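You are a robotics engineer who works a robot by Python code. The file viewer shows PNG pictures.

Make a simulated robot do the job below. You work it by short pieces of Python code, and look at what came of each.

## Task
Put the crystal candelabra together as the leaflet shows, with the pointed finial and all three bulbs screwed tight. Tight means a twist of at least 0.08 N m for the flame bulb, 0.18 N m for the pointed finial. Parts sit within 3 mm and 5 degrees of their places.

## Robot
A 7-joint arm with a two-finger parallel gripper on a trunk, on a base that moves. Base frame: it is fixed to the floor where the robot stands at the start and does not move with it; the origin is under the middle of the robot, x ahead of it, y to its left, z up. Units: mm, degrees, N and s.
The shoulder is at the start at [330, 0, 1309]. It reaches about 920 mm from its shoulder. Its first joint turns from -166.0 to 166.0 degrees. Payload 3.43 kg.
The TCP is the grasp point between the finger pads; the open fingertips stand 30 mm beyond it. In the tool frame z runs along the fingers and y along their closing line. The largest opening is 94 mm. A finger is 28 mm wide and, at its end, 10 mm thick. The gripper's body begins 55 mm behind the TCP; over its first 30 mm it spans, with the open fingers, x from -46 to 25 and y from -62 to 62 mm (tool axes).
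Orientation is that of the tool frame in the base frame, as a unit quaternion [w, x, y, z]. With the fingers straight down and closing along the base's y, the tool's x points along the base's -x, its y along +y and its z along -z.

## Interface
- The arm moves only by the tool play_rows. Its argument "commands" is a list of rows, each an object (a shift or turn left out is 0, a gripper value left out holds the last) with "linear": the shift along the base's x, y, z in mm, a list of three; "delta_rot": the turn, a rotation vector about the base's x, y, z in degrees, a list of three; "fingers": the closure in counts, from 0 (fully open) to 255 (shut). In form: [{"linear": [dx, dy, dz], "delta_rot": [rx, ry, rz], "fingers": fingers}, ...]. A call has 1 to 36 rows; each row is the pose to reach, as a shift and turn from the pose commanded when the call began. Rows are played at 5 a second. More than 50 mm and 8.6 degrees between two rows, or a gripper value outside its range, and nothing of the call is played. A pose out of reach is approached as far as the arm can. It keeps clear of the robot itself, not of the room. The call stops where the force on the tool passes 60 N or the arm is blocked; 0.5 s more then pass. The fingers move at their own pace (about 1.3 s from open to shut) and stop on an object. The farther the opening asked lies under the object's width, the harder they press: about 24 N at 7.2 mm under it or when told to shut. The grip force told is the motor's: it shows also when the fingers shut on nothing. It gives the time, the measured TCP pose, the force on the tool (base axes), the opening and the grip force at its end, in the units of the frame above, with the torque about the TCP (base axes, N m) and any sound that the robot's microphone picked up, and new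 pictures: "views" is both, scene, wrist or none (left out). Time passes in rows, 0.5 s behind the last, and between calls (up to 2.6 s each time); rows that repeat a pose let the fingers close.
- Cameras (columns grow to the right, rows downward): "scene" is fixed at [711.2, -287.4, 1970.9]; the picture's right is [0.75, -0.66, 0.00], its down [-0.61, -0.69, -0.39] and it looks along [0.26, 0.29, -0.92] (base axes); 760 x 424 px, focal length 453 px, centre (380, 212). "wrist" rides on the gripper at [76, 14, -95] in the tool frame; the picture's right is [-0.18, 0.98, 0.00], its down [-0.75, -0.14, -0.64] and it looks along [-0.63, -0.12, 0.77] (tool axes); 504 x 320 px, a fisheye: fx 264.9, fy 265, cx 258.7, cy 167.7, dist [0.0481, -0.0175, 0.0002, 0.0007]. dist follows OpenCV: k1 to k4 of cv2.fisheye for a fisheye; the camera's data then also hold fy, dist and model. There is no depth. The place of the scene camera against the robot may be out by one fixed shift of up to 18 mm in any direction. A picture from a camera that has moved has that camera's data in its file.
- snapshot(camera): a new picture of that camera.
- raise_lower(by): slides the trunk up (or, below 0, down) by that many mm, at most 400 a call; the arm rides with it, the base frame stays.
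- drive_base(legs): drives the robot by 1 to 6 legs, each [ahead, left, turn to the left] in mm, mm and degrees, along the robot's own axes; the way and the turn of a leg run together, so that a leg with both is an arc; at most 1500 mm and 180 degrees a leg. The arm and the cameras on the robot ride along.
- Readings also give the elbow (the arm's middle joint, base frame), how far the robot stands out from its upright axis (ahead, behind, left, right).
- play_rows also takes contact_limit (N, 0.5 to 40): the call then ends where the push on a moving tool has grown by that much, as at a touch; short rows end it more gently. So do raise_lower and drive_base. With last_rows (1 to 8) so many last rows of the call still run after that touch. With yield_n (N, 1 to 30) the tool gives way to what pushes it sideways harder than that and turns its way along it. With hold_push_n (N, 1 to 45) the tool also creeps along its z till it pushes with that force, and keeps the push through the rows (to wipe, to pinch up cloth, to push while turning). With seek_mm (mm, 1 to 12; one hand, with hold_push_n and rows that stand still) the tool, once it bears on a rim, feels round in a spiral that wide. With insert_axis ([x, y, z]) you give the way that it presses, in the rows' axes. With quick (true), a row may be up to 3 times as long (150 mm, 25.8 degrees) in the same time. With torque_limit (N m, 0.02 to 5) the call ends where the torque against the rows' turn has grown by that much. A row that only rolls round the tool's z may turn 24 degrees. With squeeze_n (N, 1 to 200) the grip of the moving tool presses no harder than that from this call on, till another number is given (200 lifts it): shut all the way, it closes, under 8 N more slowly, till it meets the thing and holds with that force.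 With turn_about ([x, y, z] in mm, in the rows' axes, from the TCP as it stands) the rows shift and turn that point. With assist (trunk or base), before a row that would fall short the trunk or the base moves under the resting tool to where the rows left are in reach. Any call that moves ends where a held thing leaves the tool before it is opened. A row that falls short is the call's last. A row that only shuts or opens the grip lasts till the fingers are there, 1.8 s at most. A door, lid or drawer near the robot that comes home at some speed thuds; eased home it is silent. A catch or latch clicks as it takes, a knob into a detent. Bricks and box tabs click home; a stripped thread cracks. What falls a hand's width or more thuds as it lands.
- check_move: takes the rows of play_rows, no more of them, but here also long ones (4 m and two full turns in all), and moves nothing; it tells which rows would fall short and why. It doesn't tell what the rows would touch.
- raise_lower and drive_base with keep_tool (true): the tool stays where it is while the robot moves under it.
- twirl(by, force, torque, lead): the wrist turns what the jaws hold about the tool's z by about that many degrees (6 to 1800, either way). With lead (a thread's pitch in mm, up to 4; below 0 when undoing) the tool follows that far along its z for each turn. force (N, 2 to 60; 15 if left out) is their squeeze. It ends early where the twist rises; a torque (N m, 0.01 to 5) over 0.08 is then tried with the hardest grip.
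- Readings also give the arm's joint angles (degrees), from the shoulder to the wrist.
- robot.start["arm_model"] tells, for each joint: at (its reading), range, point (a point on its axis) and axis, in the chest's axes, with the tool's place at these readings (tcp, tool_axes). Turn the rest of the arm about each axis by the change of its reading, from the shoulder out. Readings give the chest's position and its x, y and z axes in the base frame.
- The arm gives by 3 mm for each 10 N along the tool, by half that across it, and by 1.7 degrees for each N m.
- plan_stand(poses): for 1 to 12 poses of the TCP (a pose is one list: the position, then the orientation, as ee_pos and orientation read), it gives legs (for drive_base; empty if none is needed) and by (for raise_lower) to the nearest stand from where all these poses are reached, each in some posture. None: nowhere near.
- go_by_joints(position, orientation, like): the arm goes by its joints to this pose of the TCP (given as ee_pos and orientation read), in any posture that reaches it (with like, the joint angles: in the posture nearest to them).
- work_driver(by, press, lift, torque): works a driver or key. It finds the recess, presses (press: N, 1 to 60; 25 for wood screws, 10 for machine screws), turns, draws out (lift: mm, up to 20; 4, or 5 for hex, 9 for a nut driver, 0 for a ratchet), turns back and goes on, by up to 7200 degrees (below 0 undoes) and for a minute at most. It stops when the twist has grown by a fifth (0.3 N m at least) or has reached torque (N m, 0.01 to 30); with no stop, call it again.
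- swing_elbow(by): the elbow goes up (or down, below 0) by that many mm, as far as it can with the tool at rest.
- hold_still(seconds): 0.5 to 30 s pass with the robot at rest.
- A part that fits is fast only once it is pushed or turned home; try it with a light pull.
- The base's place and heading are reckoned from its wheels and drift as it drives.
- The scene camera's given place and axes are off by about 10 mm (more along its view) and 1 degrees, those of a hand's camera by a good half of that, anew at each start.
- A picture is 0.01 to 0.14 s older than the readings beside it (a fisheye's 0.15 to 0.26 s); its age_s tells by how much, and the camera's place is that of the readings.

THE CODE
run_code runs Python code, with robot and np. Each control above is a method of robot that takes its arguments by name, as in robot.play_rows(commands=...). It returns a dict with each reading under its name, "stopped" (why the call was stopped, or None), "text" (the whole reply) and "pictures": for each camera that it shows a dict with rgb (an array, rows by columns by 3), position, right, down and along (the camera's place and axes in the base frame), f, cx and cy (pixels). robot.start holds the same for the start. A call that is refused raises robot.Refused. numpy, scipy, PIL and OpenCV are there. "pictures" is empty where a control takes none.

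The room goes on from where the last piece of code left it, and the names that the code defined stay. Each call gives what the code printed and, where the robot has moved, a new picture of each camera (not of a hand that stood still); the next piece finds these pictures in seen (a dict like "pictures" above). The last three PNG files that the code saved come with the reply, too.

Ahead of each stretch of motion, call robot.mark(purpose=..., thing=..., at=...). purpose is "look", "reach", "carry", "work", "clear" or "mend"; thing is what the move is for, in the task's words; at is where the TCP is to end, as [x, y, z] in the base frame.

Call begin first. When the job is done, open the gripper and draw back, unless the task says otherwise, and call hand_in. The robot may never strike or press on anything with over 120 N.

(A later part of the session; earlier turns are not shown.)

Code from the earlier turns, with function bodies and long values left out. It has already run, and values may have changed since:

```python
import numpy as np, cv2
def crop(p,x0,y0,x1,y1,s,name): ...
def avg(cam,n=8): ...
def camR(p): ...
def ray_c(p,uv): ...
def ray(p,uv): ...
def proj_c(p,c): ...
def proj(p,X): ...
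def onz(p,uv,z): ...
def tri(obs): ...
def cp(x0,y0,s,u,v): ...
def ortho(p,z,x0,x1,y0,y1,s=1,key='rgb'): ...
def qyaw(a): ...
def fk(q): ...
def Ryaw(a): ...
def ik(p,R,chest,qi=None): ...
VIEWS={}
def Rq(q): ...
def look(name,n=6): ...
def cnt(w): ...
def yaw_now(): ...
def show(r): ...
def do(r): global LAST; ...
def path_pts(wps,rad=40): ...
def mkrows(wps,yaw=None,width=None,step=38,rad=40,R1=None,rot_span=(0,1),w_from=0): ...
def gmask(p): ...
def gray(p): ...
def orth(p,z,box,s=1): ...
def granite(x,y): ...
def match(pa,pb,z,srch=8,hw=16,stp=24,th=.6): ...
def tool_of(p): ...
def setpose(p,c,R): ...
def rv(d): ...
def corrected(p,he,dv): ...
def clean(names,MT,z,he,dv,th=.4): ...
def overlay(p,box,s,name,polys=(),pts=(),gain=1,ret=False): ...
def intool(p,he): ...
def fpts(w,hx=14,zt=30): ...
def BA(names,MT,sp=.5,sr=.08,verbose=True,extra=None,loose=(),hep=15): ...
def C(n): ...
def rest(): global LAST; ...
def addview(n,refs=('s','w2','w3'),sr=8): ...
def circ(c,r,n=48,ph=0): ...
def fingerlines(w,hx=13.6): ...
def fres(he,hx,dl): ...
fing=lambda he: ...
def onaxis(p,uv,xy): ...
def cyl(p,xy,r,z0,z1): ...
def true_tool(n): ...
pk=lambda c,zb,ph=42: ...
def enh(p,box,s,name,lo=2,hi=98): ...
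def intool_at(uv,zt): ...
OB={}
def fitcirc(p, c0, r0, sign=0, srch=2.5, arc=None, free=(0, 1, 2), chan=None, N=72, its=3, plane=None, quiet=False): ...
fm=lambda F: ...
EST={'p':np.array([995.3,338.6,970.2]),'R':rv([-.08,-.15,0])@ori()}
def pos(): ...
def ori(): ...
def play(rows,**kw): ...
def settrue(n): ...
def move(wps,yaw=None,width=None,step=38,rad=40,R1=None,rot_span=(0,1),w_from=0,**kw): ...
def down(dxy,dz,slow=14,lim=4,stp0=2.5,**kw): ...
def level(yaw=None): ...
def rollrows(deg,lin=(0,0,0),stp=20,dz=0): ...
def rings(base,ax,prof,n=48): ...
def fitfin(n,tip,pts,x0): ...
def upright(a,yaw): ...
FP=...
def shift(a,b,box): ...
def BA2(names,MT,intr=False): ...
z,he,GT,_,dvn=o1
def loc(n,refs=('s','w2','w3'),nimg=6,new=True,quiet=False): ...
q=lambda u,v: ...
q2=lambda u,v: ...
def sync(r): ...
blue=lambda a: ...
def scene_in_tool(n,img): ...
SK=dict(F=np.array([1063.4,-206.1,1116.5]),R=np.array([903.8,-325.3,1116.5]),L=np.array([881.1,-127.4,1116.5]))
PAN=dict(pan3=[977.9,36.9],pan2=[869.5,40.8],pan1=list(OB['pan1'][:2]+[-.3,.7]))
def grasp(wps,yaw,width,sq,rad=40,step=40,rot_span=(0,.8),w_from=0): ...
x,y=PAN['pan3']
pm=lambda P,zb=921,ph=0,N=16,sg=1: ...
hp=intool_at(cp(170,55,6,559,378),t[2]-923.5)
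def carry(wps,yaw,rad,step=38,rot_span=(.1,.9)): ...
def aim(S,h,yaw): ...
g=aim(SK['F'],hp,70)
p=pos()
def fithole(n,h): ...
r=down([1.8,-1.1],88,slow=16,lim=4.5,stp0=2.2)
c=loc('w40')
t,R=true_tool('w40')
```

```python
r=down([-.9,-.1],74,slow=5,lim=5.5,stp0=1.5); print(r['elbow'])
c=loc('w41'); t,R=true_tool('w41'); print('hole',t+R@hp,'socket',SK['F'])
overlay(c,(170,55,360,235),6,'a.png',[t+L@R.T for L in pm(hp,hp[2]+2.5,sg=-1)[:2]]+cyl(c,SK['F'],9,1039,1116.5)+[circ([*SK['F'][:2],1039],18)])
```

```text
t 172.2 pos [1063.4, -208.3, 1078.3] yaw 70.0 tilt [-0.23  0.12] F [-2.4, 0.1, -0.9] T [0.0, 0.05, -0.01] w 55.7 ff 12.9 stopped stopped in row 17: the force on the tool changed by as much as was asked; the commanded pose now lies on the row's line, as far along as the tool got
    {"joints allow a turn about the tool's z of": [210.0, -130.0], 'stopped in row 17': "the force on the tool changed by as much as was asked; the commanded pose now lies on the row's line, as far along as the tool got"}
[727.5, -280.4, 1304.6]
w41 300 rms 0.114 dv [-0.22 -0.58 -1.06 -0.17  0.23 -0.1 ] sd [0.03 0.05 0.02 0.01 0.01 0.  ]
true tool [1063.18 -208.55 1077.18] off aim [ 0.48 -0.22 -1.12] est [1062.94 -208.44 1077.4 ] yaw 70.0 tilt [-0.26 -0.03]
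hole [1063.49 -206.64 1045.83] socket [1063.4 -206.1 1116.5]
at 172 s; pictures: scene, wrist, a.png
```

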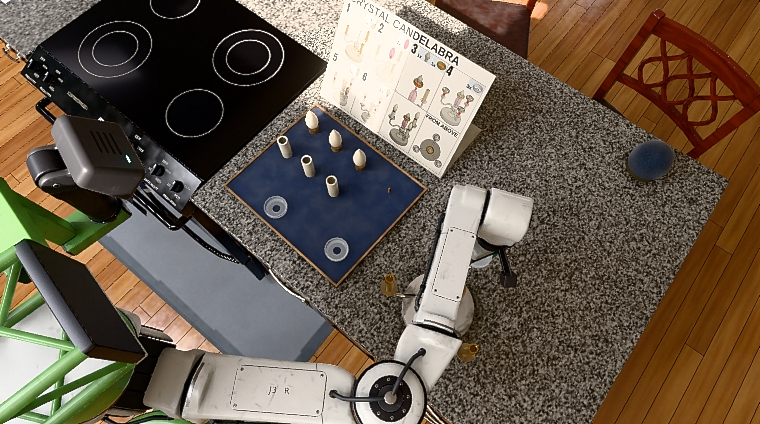

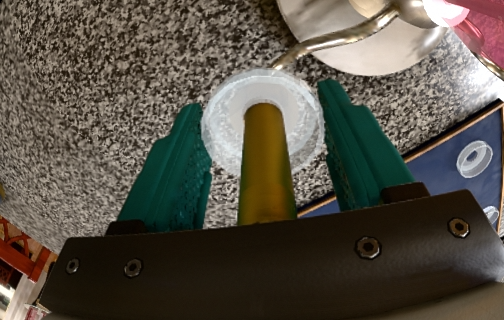

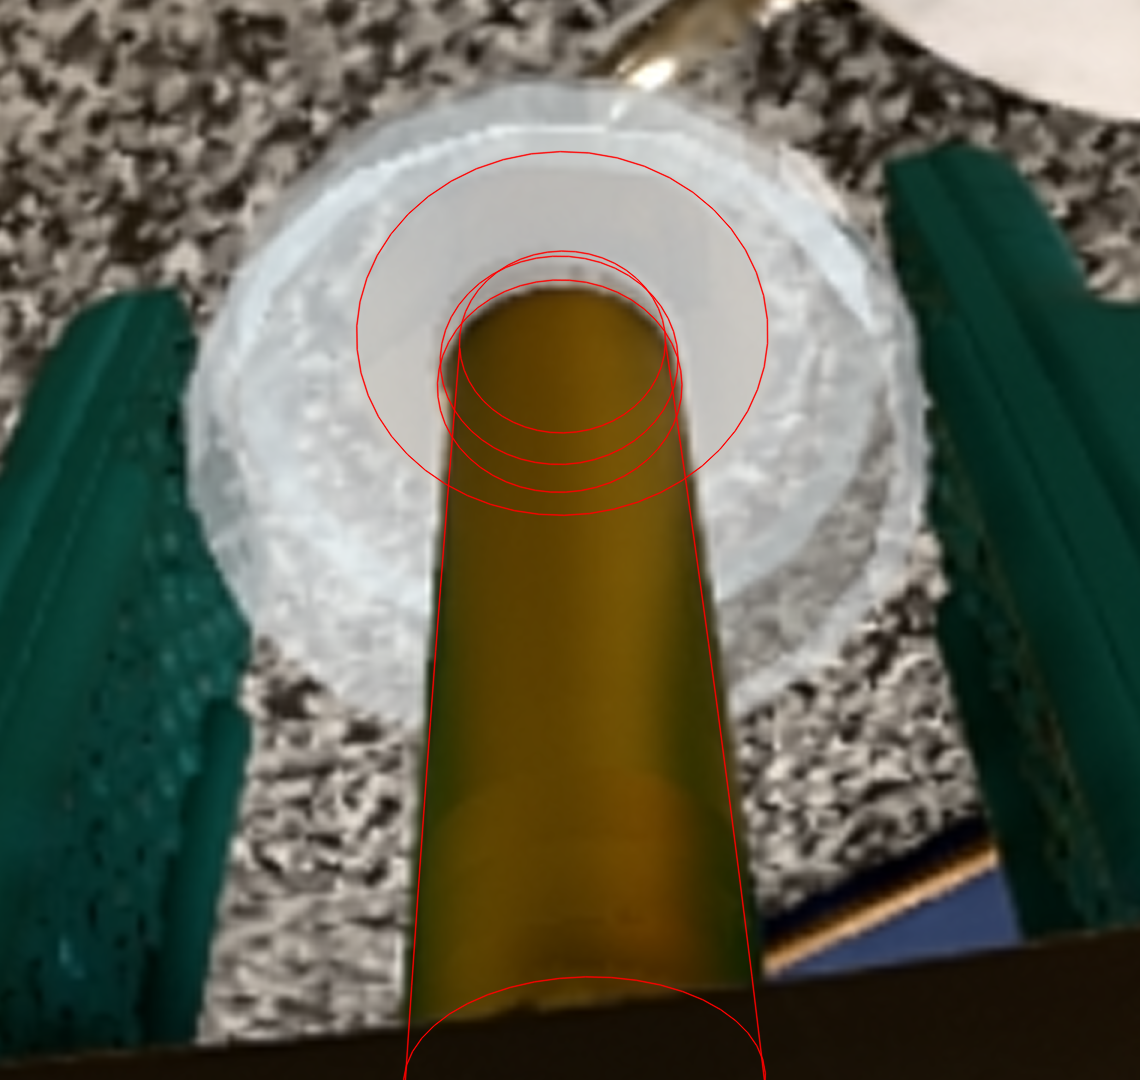

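```python
robot.mark(purpose='clear',thing='glass drip pan',at=[1063,-208,1165])
play([{'fingers':cnt(76)}])
c=loc('w42')
pm2=lambda S,zb:[circ([S[0],S[1],zb+4.5],10),circ([S[0],S[1],zb+17],29),circ([S[0],S[1],zb],18.3)]
overlay(c,(170,55,360,235),6,'a.png',pm2(SK['F'],1043))
print('F cup',tri([(C('w36'),cp(80,0,5,340,526)),(C('w3'),cp(0,0,3,315,424)),(C('w2'),cp(130,20,4,545,675)),(C('w39'),cp(170,40,6,535,147))]))
```

```text
t 172.9 pos [1064.5, -208.2, 1078.1] yaw 70.0 tilt [-0.23  0.12] F [-0.4, -0.5, 0.2] T [0.01, -0.01, 0.0] w 75.7 ff 0.0 stopped None
    {'mean force': [-0.71, -0.35, -0.34], "joints allow a turn about the tool's z of": [210.0, -130.0]}
w42 319 rms 0.134 dv [-0.13  0.31 -0.32 -0.16  0.11 -0.05] sd [0.03 0.04 0.03 0.01 0.01 0.  ]
true tool [1063.41 -208.57 1078.24] off aim [ 0.47 -0.13  0.84] est [1063.17 -208.5  1077.82] yaw 70.0 tilt [-0.25 -0.02]
F cup (array([1062.97, -206.43, 1040.84]), array([ 0.29,  0.07, -0.1 , -0.1 , -0.26,  0.02, -0.2 ,  0.2 ]))
at 173 s; pictures: scene, wrist, a.png
```

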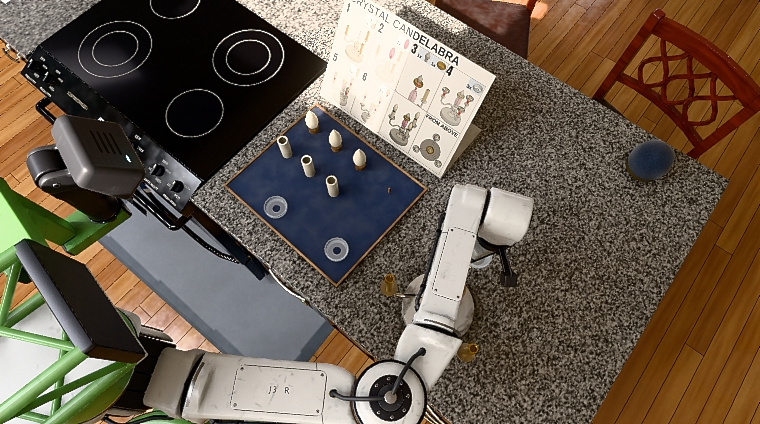

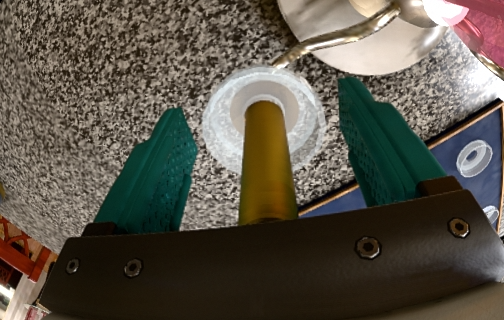

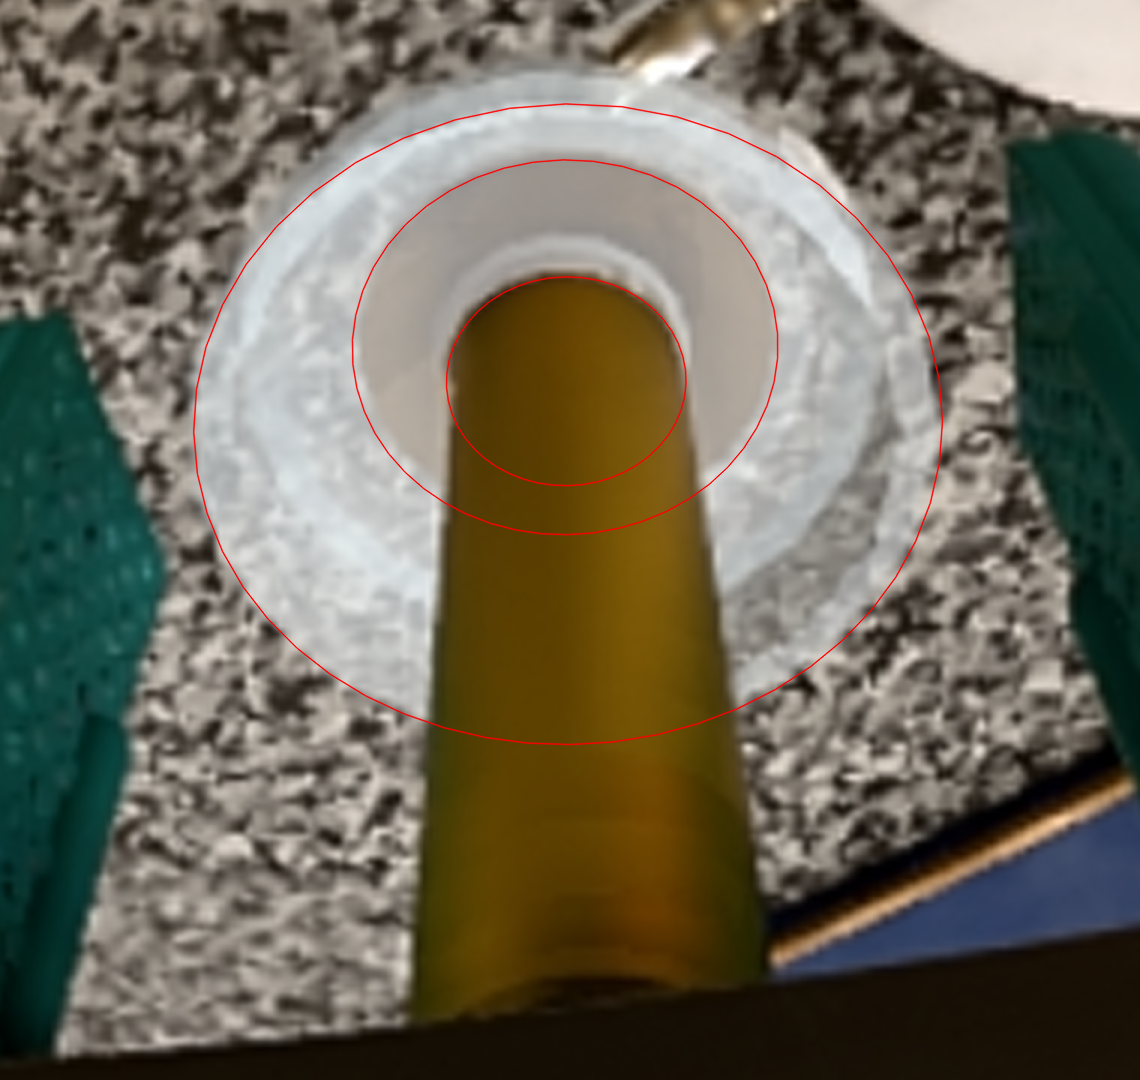

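```python
BIAS=np.array([0.3,-1.8,-0.5])
x,y=PAN['pan2']; p=pos()
robot.mark(purpose='reach',thing='glass drip pan',at=[x,y,956])
g=np.array([x,y,956])-BIAS
r=grasp([[p[0],p[1],1185],[1010,-80,1190],[g[0],g[1],1080],g],10,76,18,rad=[30,70,60],step=38,rot_span=(.3,.85)); print(r['elbow']); EST['p']+=BIAS
c=loc('w43',('s','w3','w29')); t,R=true_tool('w43')
hx=fitcirc(intool(VIEWS['w43'],he),[0,0,t[2]-923.5],9.3,free=(0,1,3),sign=1,srch=6,its=5); hp=hx[:3]
overlay(c,(170,55,360,215),6,'a.png',[t+L@R.T for L in pm(hp,hp[2]+2.5,sg=-1)[:2]+[circ([hp[0],hp[1],hp[2]-15],29)]])
```

```text
t 178.2 pos [870.5, 45.7, 955.0] yaw 10.0 tilt [0.34 0.03] F [0.0, -0.1, -0.3] T [0.0, -0.02, 0.02] w 55.6 ff 15.8 stopped None
    {'mean force': [-0.02, 0.09, -0.05], "joints allow a turn about the tool's z of": [110.0, -260.0]}
[743.4, -263.5, 1250.3]
w43 71 rms 0.100 dv [ 0.83 -0.54 -1.84 -0.04 -0.01  0.03] sd [0.04 0.06 0.09 0.03 0.03 0.01]
true tool [868.76  43.69 953.95] off aim [-0.74  2.89 -2.05] est [869.13  42.25 954.98] yaw 10.0 tilt [ 0.38 -0.01]
circle [ 0.37  0.   30.45  8.98  0.    0.  ] med res 0.37
at 178 s; pictures: scene, wrist, a.png
```

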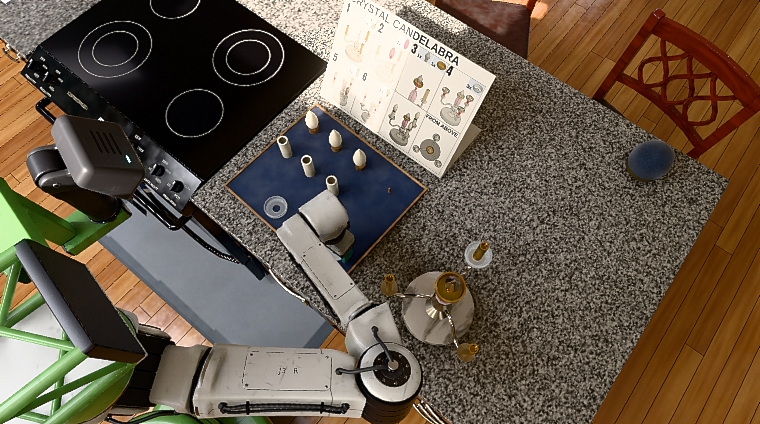

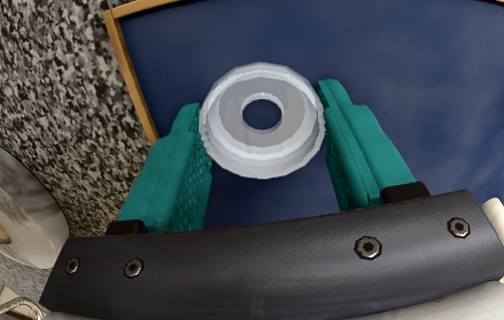

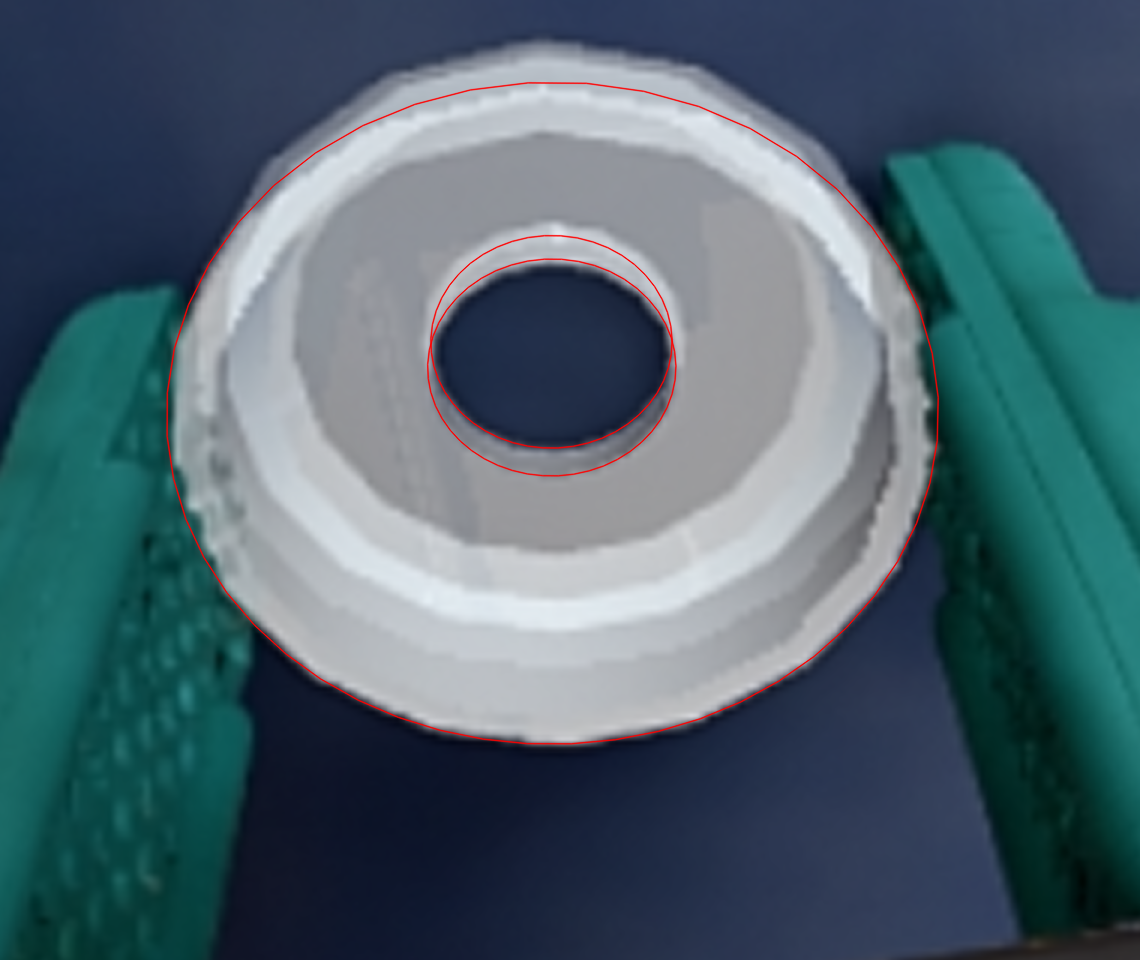

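```python
g=aim(SK['R'],hp,10); p=pos()
robot.mark(purpose='carry',thing='glass drip pan',at=[g[0],g[1],1075])
r=carry([[p[0],p[1],1180],[855,-220,1185],[g[0],g[1],1178],[g[0],g[1],1155]],10,[90,70,14])
def hover_report(n,S,hp,zs=2.5,rr=10.1):
    c=loc(n); t,R=true_tool(n); h=t+R@hp; print('hole',h,'socket',S,'shift',(S-h)[:2])
    fitcirc(c,S,6.5,free=(0,1,3),sign=1,srch=2.5)
    overlay(c,(170,40,360,200),6,'a.png',[t+L@R.T for L in pm(hp,hp[2]+zs,sg=-1)[:2]]+cyl(c,S,9,1041.5,1116.5)+[circ([*S[:2],1041.5],18.3)])
    return c,t,R
if not r['stopped']: c,t,R=hover_report('w44',SK['R'],hp)
```

```text
t 182.4 pos [905.4, -324.7, 1156.2] yaw 10.0 tilt [ 0.47 -0.07] F [0.6, 0.4, -1.7] T [0.02, -0.04, 0.03] w 55.5 ff 15.8 stopped None
    {"joints allow a turn about the tool's z of": [160.0, -180.0]}
w44 534 rms 0.077 dv [ 0.54  0.03  1.98 -0.05  0.15 -0.05] sd [0.04 0.04 0.02 0.01 0.01 0.  ]
true tool [ 905.85 -323.87 1157.74] off aim [1.68 1.36 2.74] est [ 905.01 -324.55 1156.37] yaw 10.0 tilt [ 0.26 -0.07]
hole [ 905.62 -323.97 1127.28] socket [ 903.8 -325.3 1116.5] shift [-1.82 -1.33]
circle [ 903.62 -324.73 1116.5     6.83    0.      0.  ] med res 0.45
at 182 s; pictures: scene, wrist, a.png
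```

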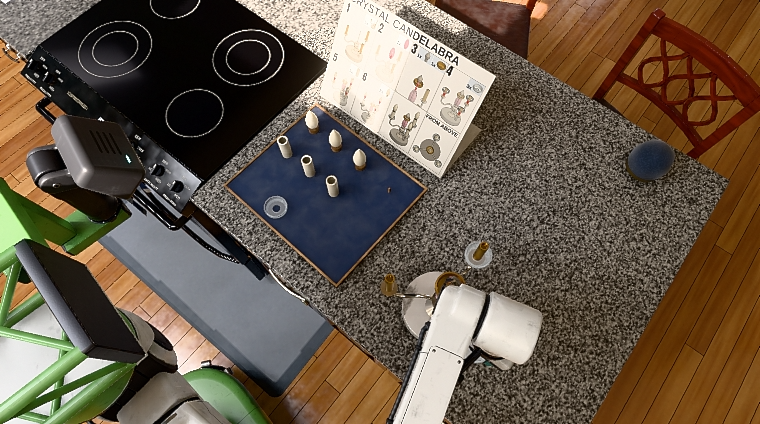

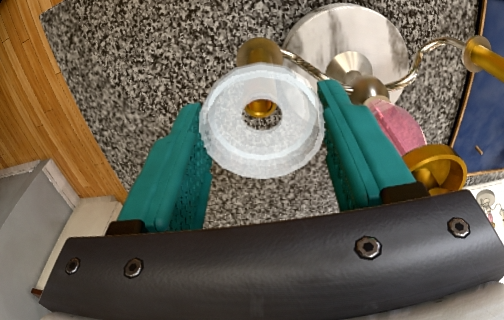

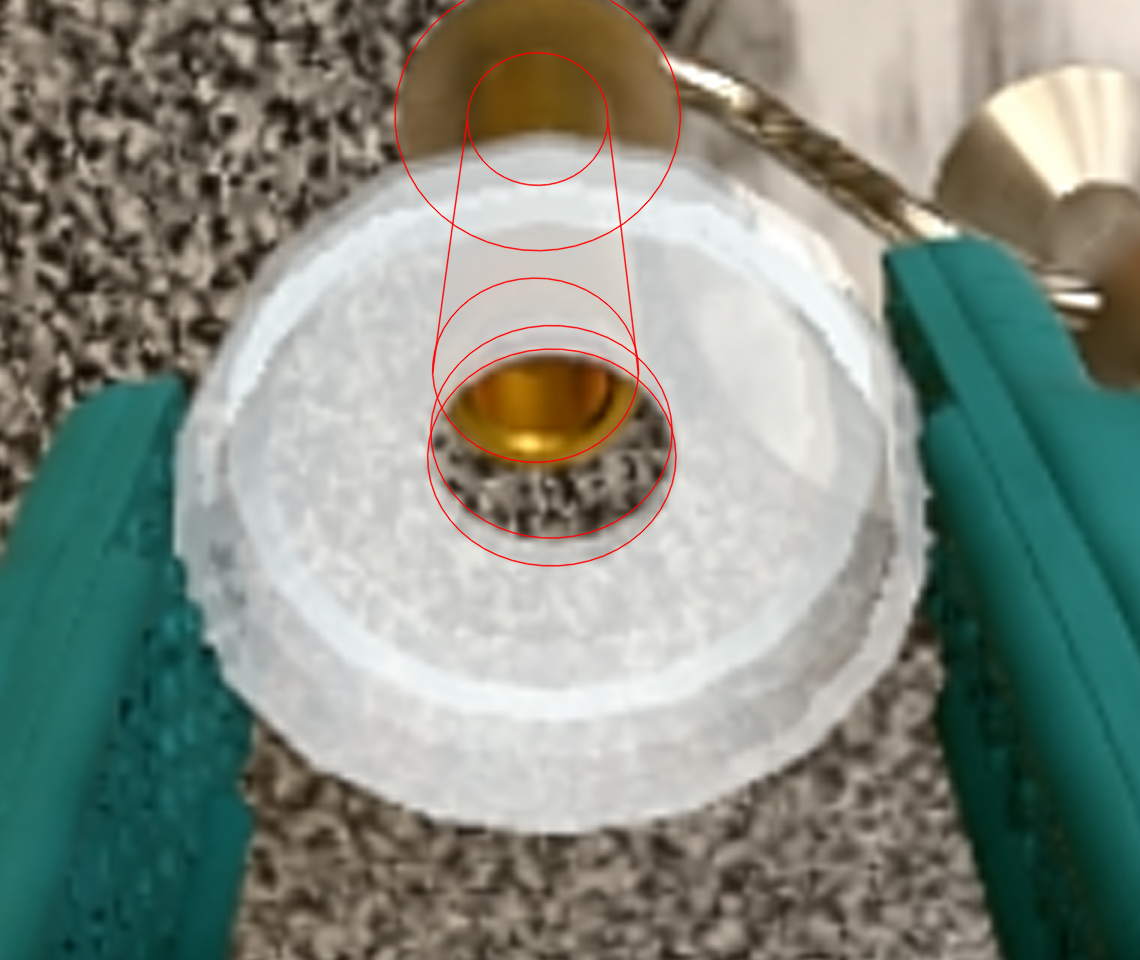

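```python
EST['p']=t-.25*np.array([1.68,1.36,2.74])
g=aim(SK['R']+[0,.2,0],hp,-15)
r=carry([[g[0],g[1],1152.5]],-15,10,step=3,rot_span=(0,1))
c,t,R=hover_report('w45',SK['R'],hp)
```

```text
t 183.9 pos [903.1, -325.2, 1151.5] yaw -14.8 tilt [ 0.33 -0.16] F [-0.1, -1.4, -0.7] T [0.0, 0.02, 0.0] w 55.5 ff 16.1 stopped None
    {"joints allow a turn about the tool's z of": [130.0, -210.0]}
w45 416 rms 0.070 dv [-1.04  0.    0.05  0.03  0.1   1.23] sd [0.04 0.04 0.03 0.01 0.01 0.  ]
true tool [ 902.97 -325.09 1150.81] off aim [-1.19  0.1  -1.69] est [ 903.57 -325.14 1151.66] yaw -14.6 tilt [ 0.23 -0.27]
hole [ 902.73 -325.15 1120.36] socket [ 903.8 -325.3 1116.5] shift [ 1.07 -0.15]
circle [ 902.86 -325.05 1116.5     7.18    0.      0.  ] med res 0.43
at 184 s; pictures: scene, wrist, a.png
```

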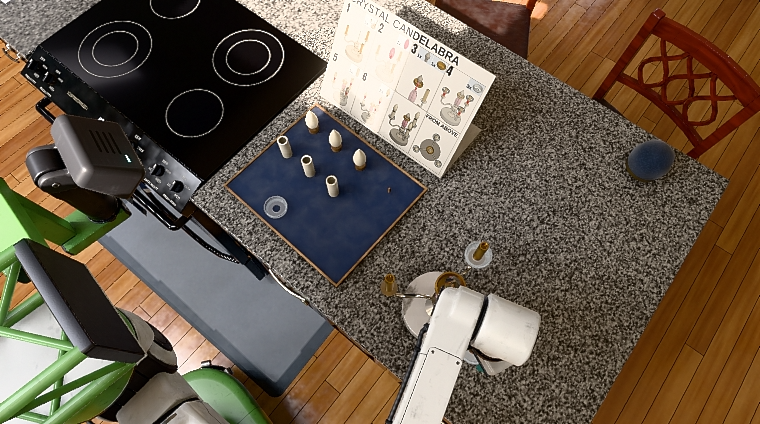

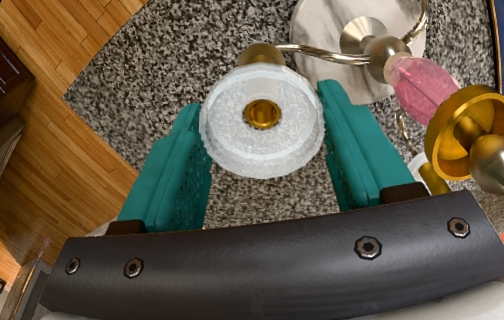

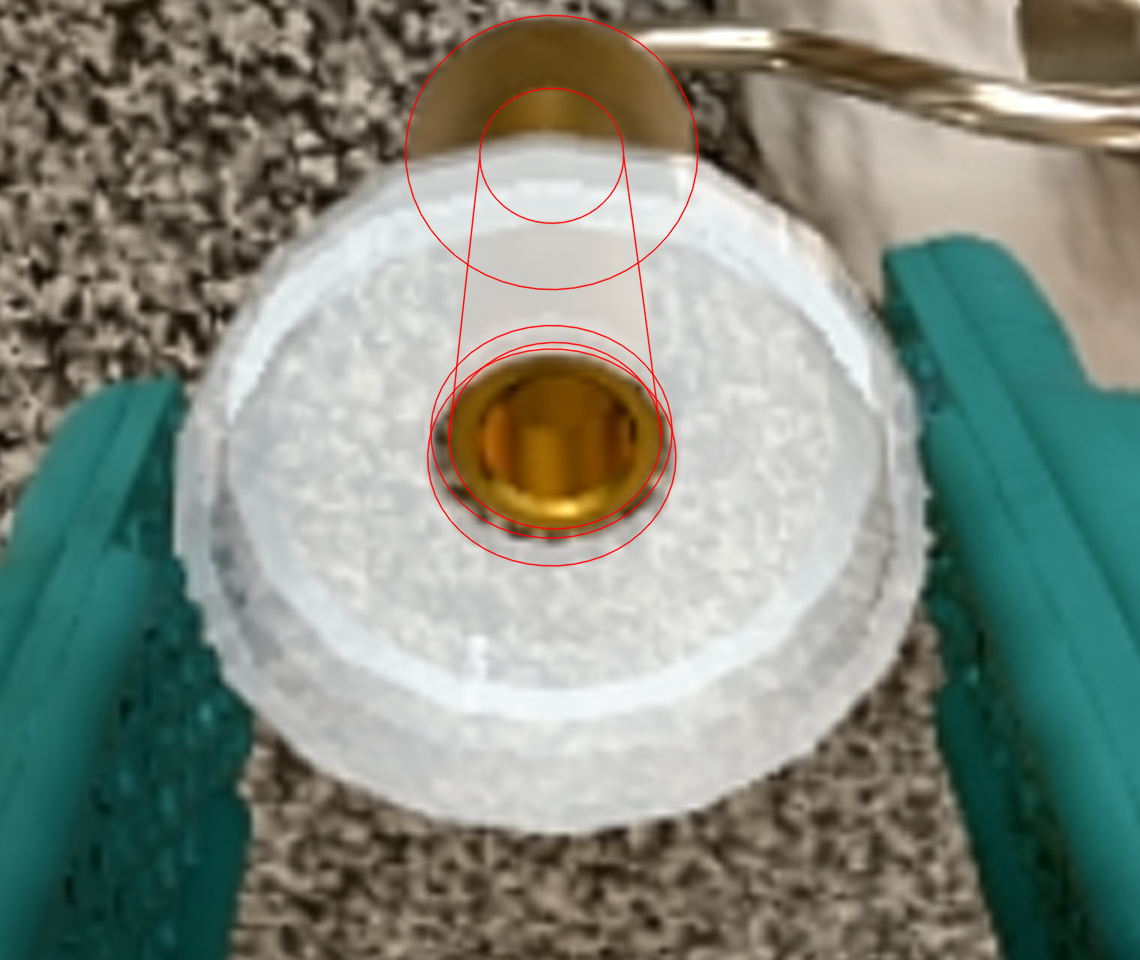

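```python
r=down([.7,0],80,slow=9,lim=5.5,stp0=1.5); print(r['elbow'])
def seat_report(n,S,hp):
    c=loc(n); t,R=true_tool(n); print('hole',t+R@hp,'socket',S)
    overlay(c,(170,55,360,235),6,'a.png',pm2(S,1041.5))
    return c,t,R
c,t,R=seat_report('w46',SK['R'],hp)
overlay(C('w45'),(404,70,504,200),8,'b.png',rings(np.array([949.1,-219.7,1127.5]),np.array([0,0,1.]),FP)+[circ([949.1,-219.7,1141],29.3)],gain=1.5)
```

```text
t 188.6 pos [903.3, -325.2, 1076.6] yaw -14.7 tilt [ 0.44 -0.17] F [0.2, -0.9, 1.1] T [0.0, 0.01, 0.04] w 55.5 ff 15.4 stopped stopped in row 21: the force on the tool changed by as much as was asked; the commanded pose now lies on the row's line, as far along as the tool got
    {"joints allow a turn about the tool's z of": [130.0, -210.0], 'stopped in row 21': "the force on the tool changed by as much as was asked; the commanded pose now lies on the row's line, as far along as the tool got"}
[558.6, -362.9, 1298.9]
w46 227 rms 0.077 dv [ 0.47 -0.48 -0.92 -0.01  0.06  0.03] sd [0.05 0.03 0.03 0.01 0.02 0.  ]
true tool [ 903.31 -324.74 1075.84] off aim [-0.95  0.4  -0.76] est [ 903.79 -324.94 1075.99] yaw -14.7 tilt [ 0.4  -0.35]
hole [ 903.17 -324.83 1045.39] socket [ 903.8 -325.3 1116.5]
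at 189 s; pictures: scene, wrist, a.png, b.png
```

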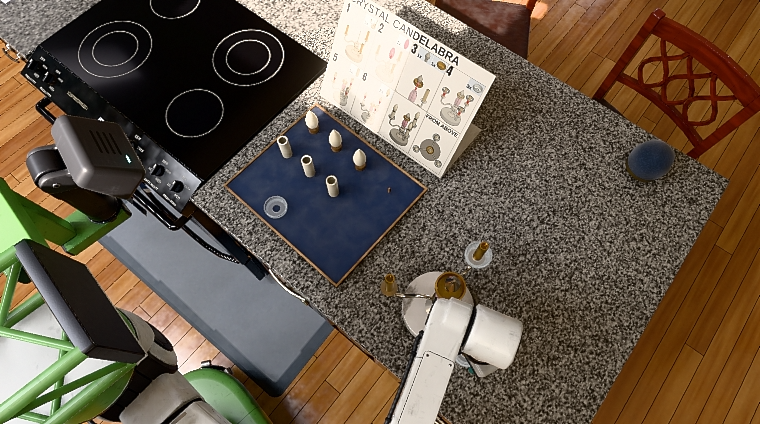

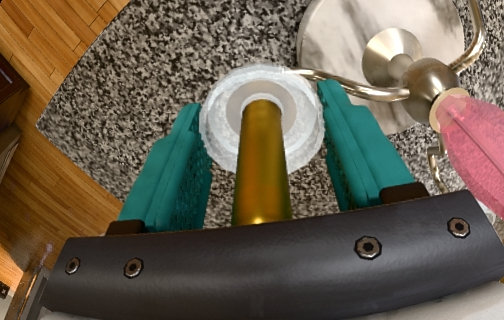

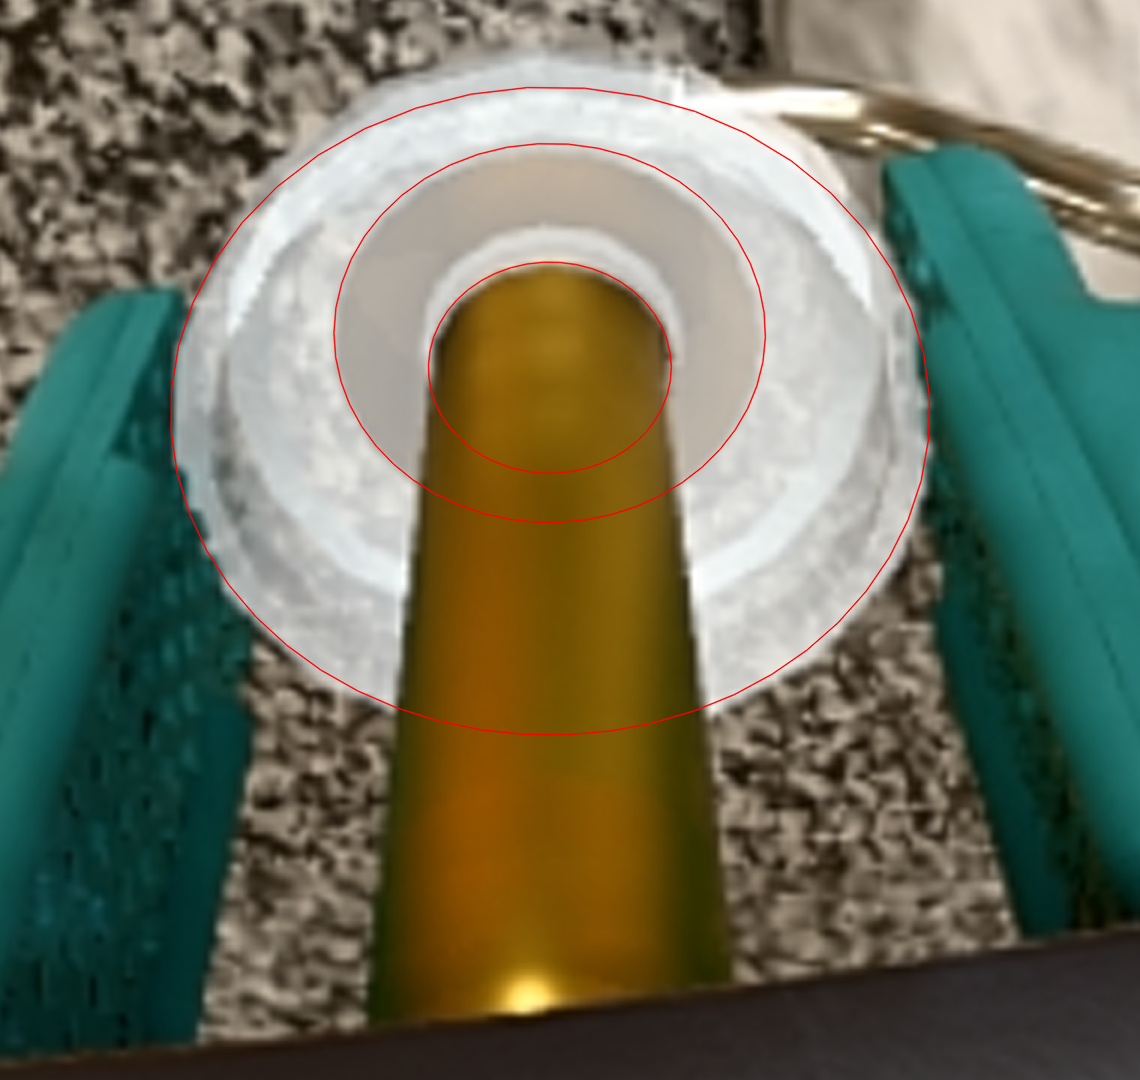

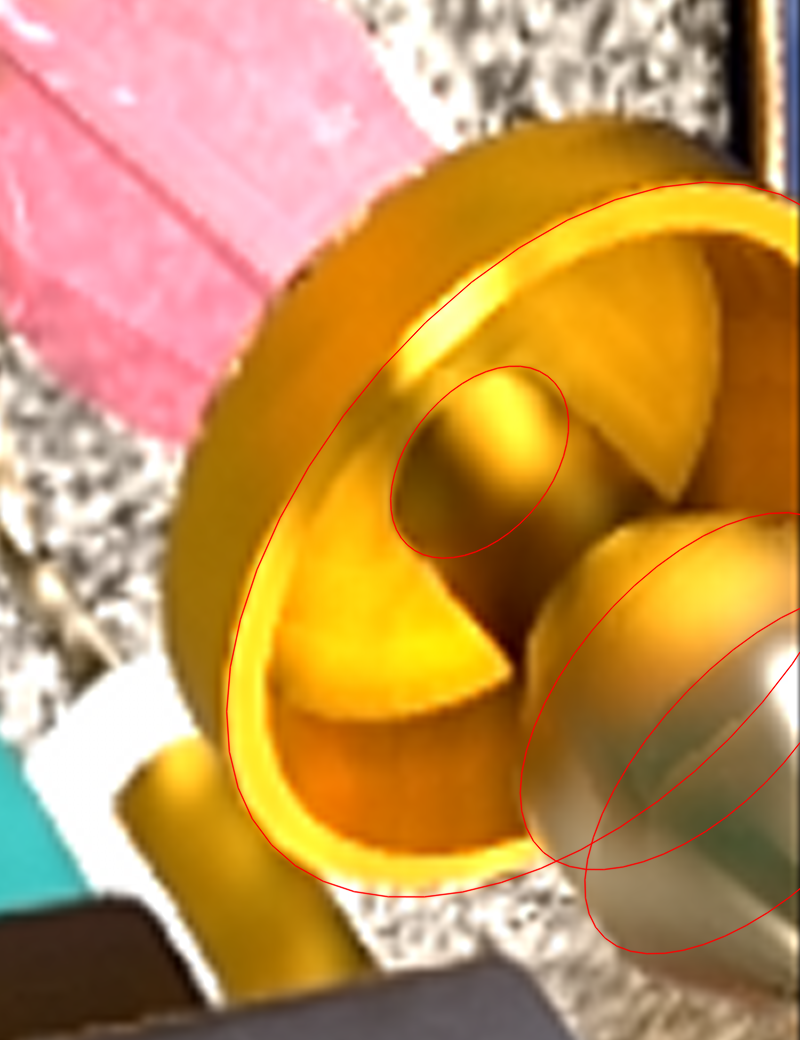

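```python
robot.mark(purpose='clear',thing='glass drip pan',at=[904,-325,1165])
play([{'fingers':cnt(74)}])
x,y=PAN['pan1']; p=pos()
robot.mark(purpose='reach',thing='glass drip pan',at=[float(x),float(y),956])
r=grasp([[p[0],p[1],1188],[850,-220,1190],[835,60,1180],[x,y,1060],[x,y,956]],30,76,18,rad=[30,50,110,50],step=42,rot_span=(.35,.85)); print(r['elbow'])
c=loc('w47',('s','w14','w29')); t,R=true_tool('w47')
hx=fitcirc(intool(VIEWS['w47'],he),[0,0,t[2]-923.5],9.3,free=(0,1,3),sign=1,srch=6,its=5); hp=hx[:3]
overlay(c,(170,55,360,215),6,'a.png',[t+L@R.T for L in pm(hp,hp[2]+2.5,sg=-1)[:2]+[circ([hp[0],hp[1],hp[2]-15],29)]])
```

```text
t 189.6 pos [902.7, -323.6, 1077.4] yaw -14.7 tilt [ 0.44 -0.17] F [0.0, 0.0, 0.3] T [0.01, -0.01, 0.01] w 74.2 ff 0.1 stopped None
    {'mean force': [0.32, -0.29, 0.0], "joints allow a turn about the tool's z of": [130.0, -210.0]}
t 195.6 pos [831.5, 226.5, 956.5] yaw 29.9 tilt [-0.22 -0.06] F [-0.3, -0.5, 0.6] T [-0.01, -0.03, 0.03] w 54.8 ff 15.6 stopped None
    {'mean force': [-0.13, -0.1, 0.11], "joints allow a turn about the tool's z of": [110.0, -260.0]}
[835.7, -103.7, 1249.4]
w47 40 rms 0.082 dv [-1.09 -0.86  0.41 -0.08  0.15  0.12] sd [0.93 0.72 0.58 0.08 0.06 0.03]
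w47 using the reading
true tool [830.91 226.74 954.85] off aim [ 1.22 -0.99 -1.15] est [829.93 227.53 955.77] yaw 30.0 tilt [-0.21 -0.22]
circle [ 0.25  0.01 31.35  9.02  0.    0.  ] med res 0.30
at 196 s; pictures: scene, wrist, a.png
```

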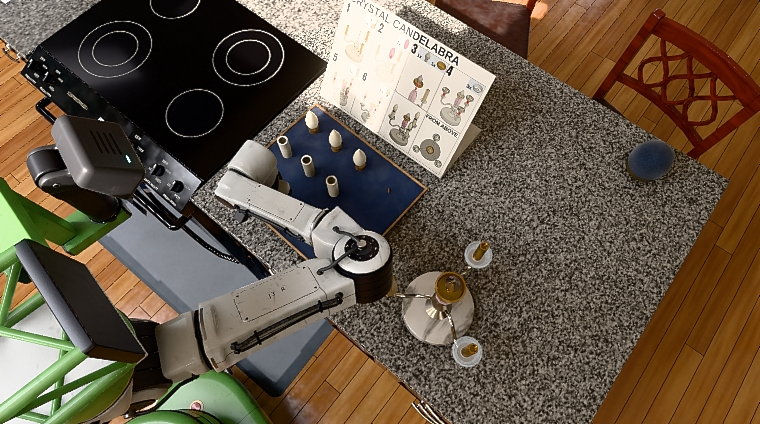

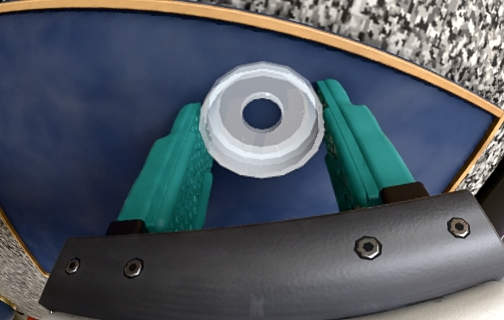

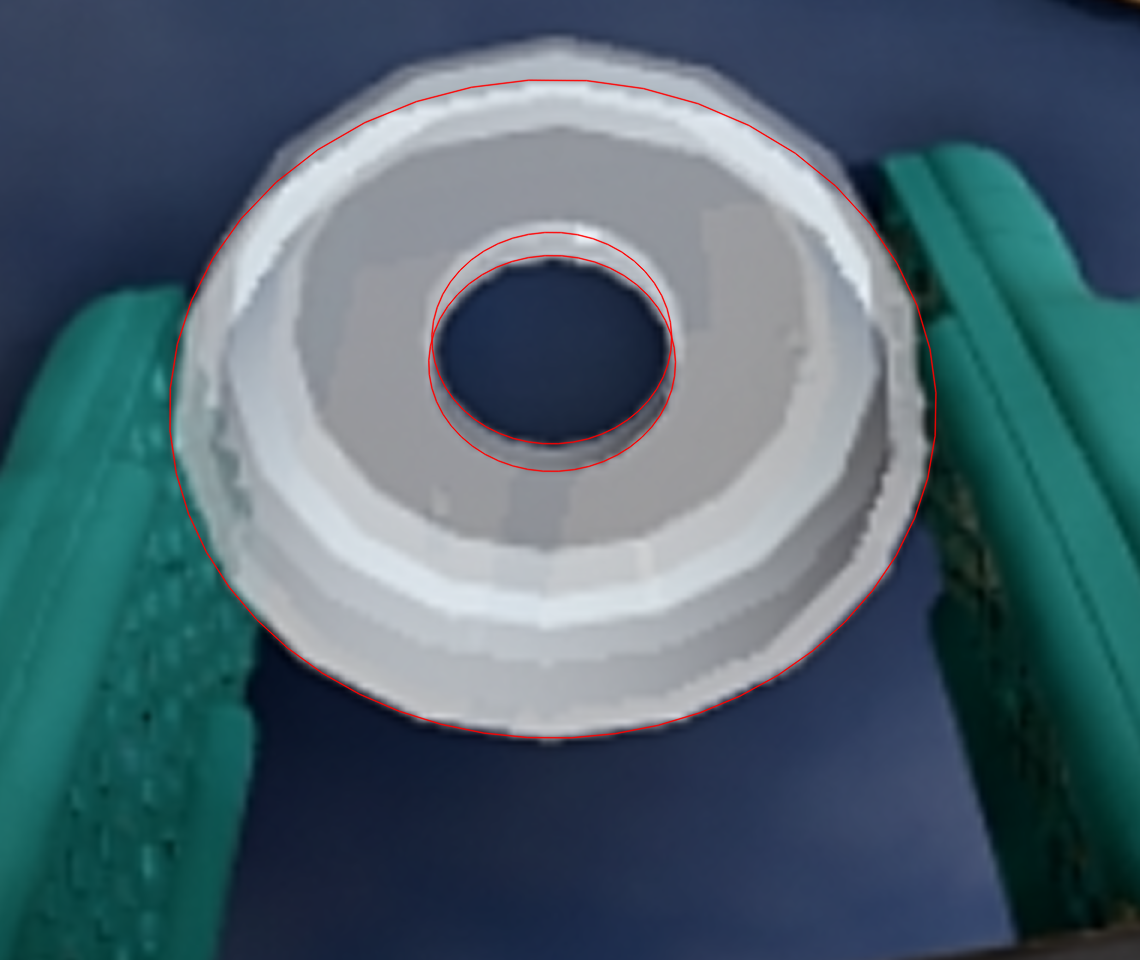

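```python
g=aim(SK['L'],hp,34); p=pos()
robot.mark(purpose='carry',thing='glass drip pan',at=[g[0],g[1],1076])
r=carry([[p[0],p[1],1040],[868,-30,1177],[g[0],g[1],1177],[g[0],g[1],1156]],34,[50,70,14])
if not r['stopped']: c,t,R=hover_report('w48',SK['L'],hp)
```

```text
t 199.2 pos [881.8, -124.8, 1156.6] yaw 34.0 tilt [ 0.14 -0.08] F [-0.1, -0.1, -0.1] T [0.02, 0.0, -0.01] w 54.8 ff 16.3 stopped None
    {"joints allow a turn about the tool's z of": [150.0, -190.0]}
w48 561 rms 0.077 dv [ 0.53  1.24  2.06 -0.08  0.12 -0.01] sd [0.04 0.04 0.04 0.01 0.01 0.  ]
true tool [ 882.01 -125.17 1158.53] off aim [0.7  2.1  2.53] est [ 881.66 -126.22 1157.27] yaw 34.0 tilt [-0.07 -0.27]
hole [ 881.76 -125.45 1127.18] socket [ 881.1 -127.4 1116.5] shift [-0.66 -1.95]
circle [ 881.19 -127.02 1116.5     7.06    0.      0.  ] med res 0.34
at 199 s; pictures: scene, wrist, a.png
```

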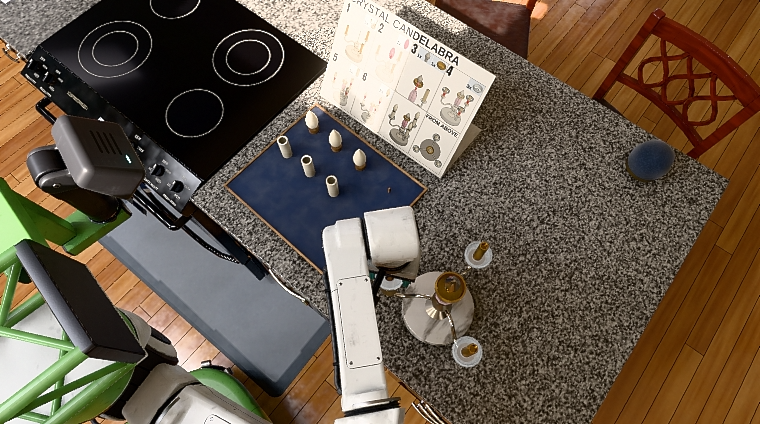

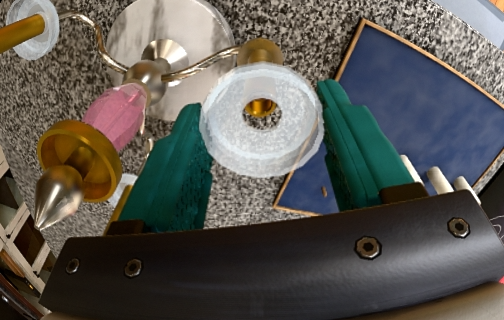

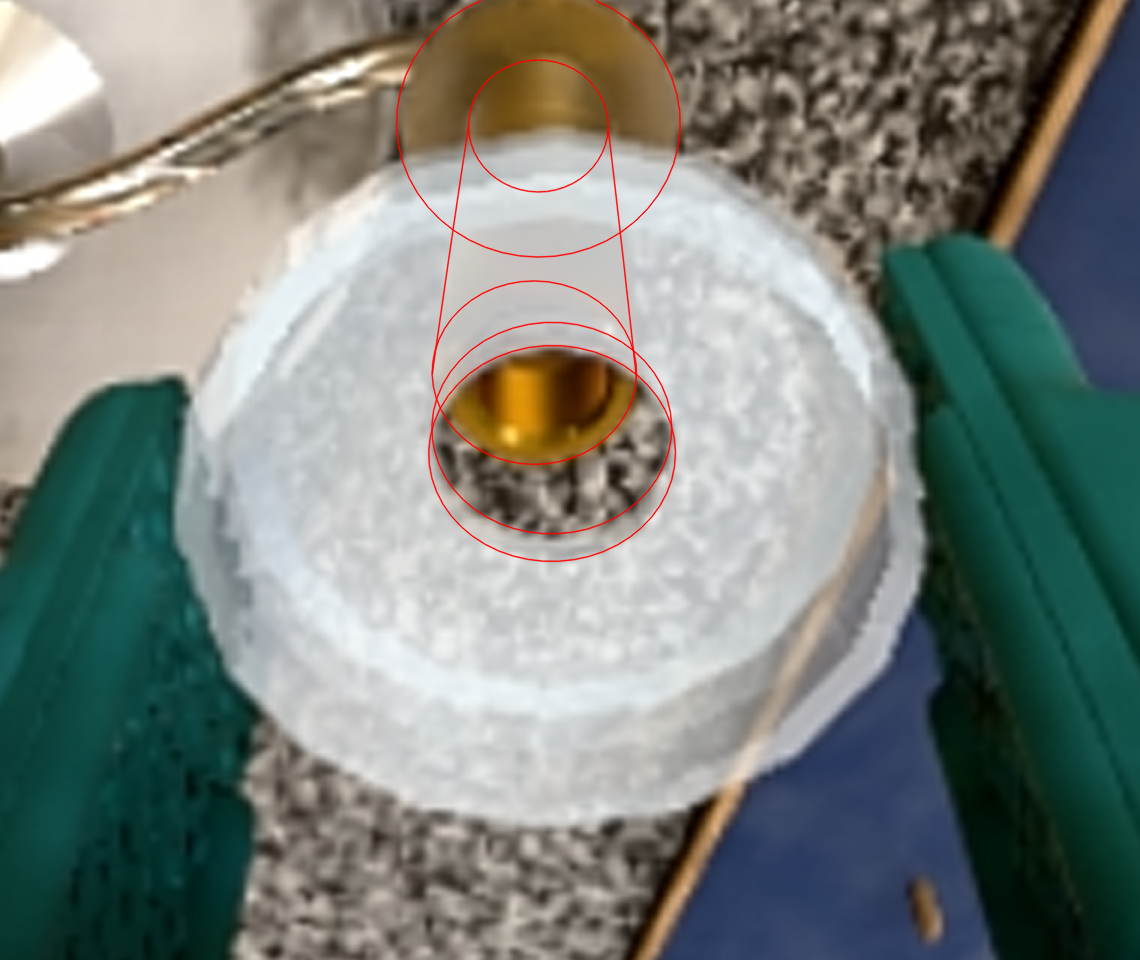

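```python
r=down([-.45,-1.4],86,slow=16,lim=5.5,stp0=2); print(r['elbow'])
c,t,R=seat_report('w49',SK['L'],hp)
overlay(C('w48'),(20,80,150,240),7,'b.png',rings(np.array([949.1,-219.7,1127.5]),np.array([0,0,1.]),FP)+[circ([949.1,-219.7,1141],29.3)],gain=1.3)
```

```text
t 204.2 pos [882.0, -127.2, 1077.3] yaw 33.8 tilt [0.11 0.03] F [1.3, 2.0, 1.1] T [0.08, -0.03, -0.02] w 54.8 ff 15.8 stopped stopped in row 22: the force on the tool changed by as much as was asked; the commanded pose now lies on the row's line, as far along as the tool got
    {"joints allow a turn about the tool's z of": [150.0, -190.0], 'stopped in row 22': "the force on the tool changed by as much as was asked; the commanded pose now lies on the row's line, as far along as the tool got"}
[617.6, -346.4, 1321.2]
w49 295 rms 0.083 dv [ 1.61  0.61  0.26 -0.15  0.01 -0.08] sd [0.03 0.06 0.04 0.01 0.01 0.  ]
true tool [ 880.6  -128.22 1077.02] off aim [-0.61 -0.6  -0.28] est [ 880.91 -127.92 1077.07] yaw 33.8 tilt [ 0.04 -0.17]
hole [ 880.41 -128.45 1045.66] socket [ 881.1 -127.4 1116.5]
at 204 s; pictures: scene, wrist, a.png, b.png
```

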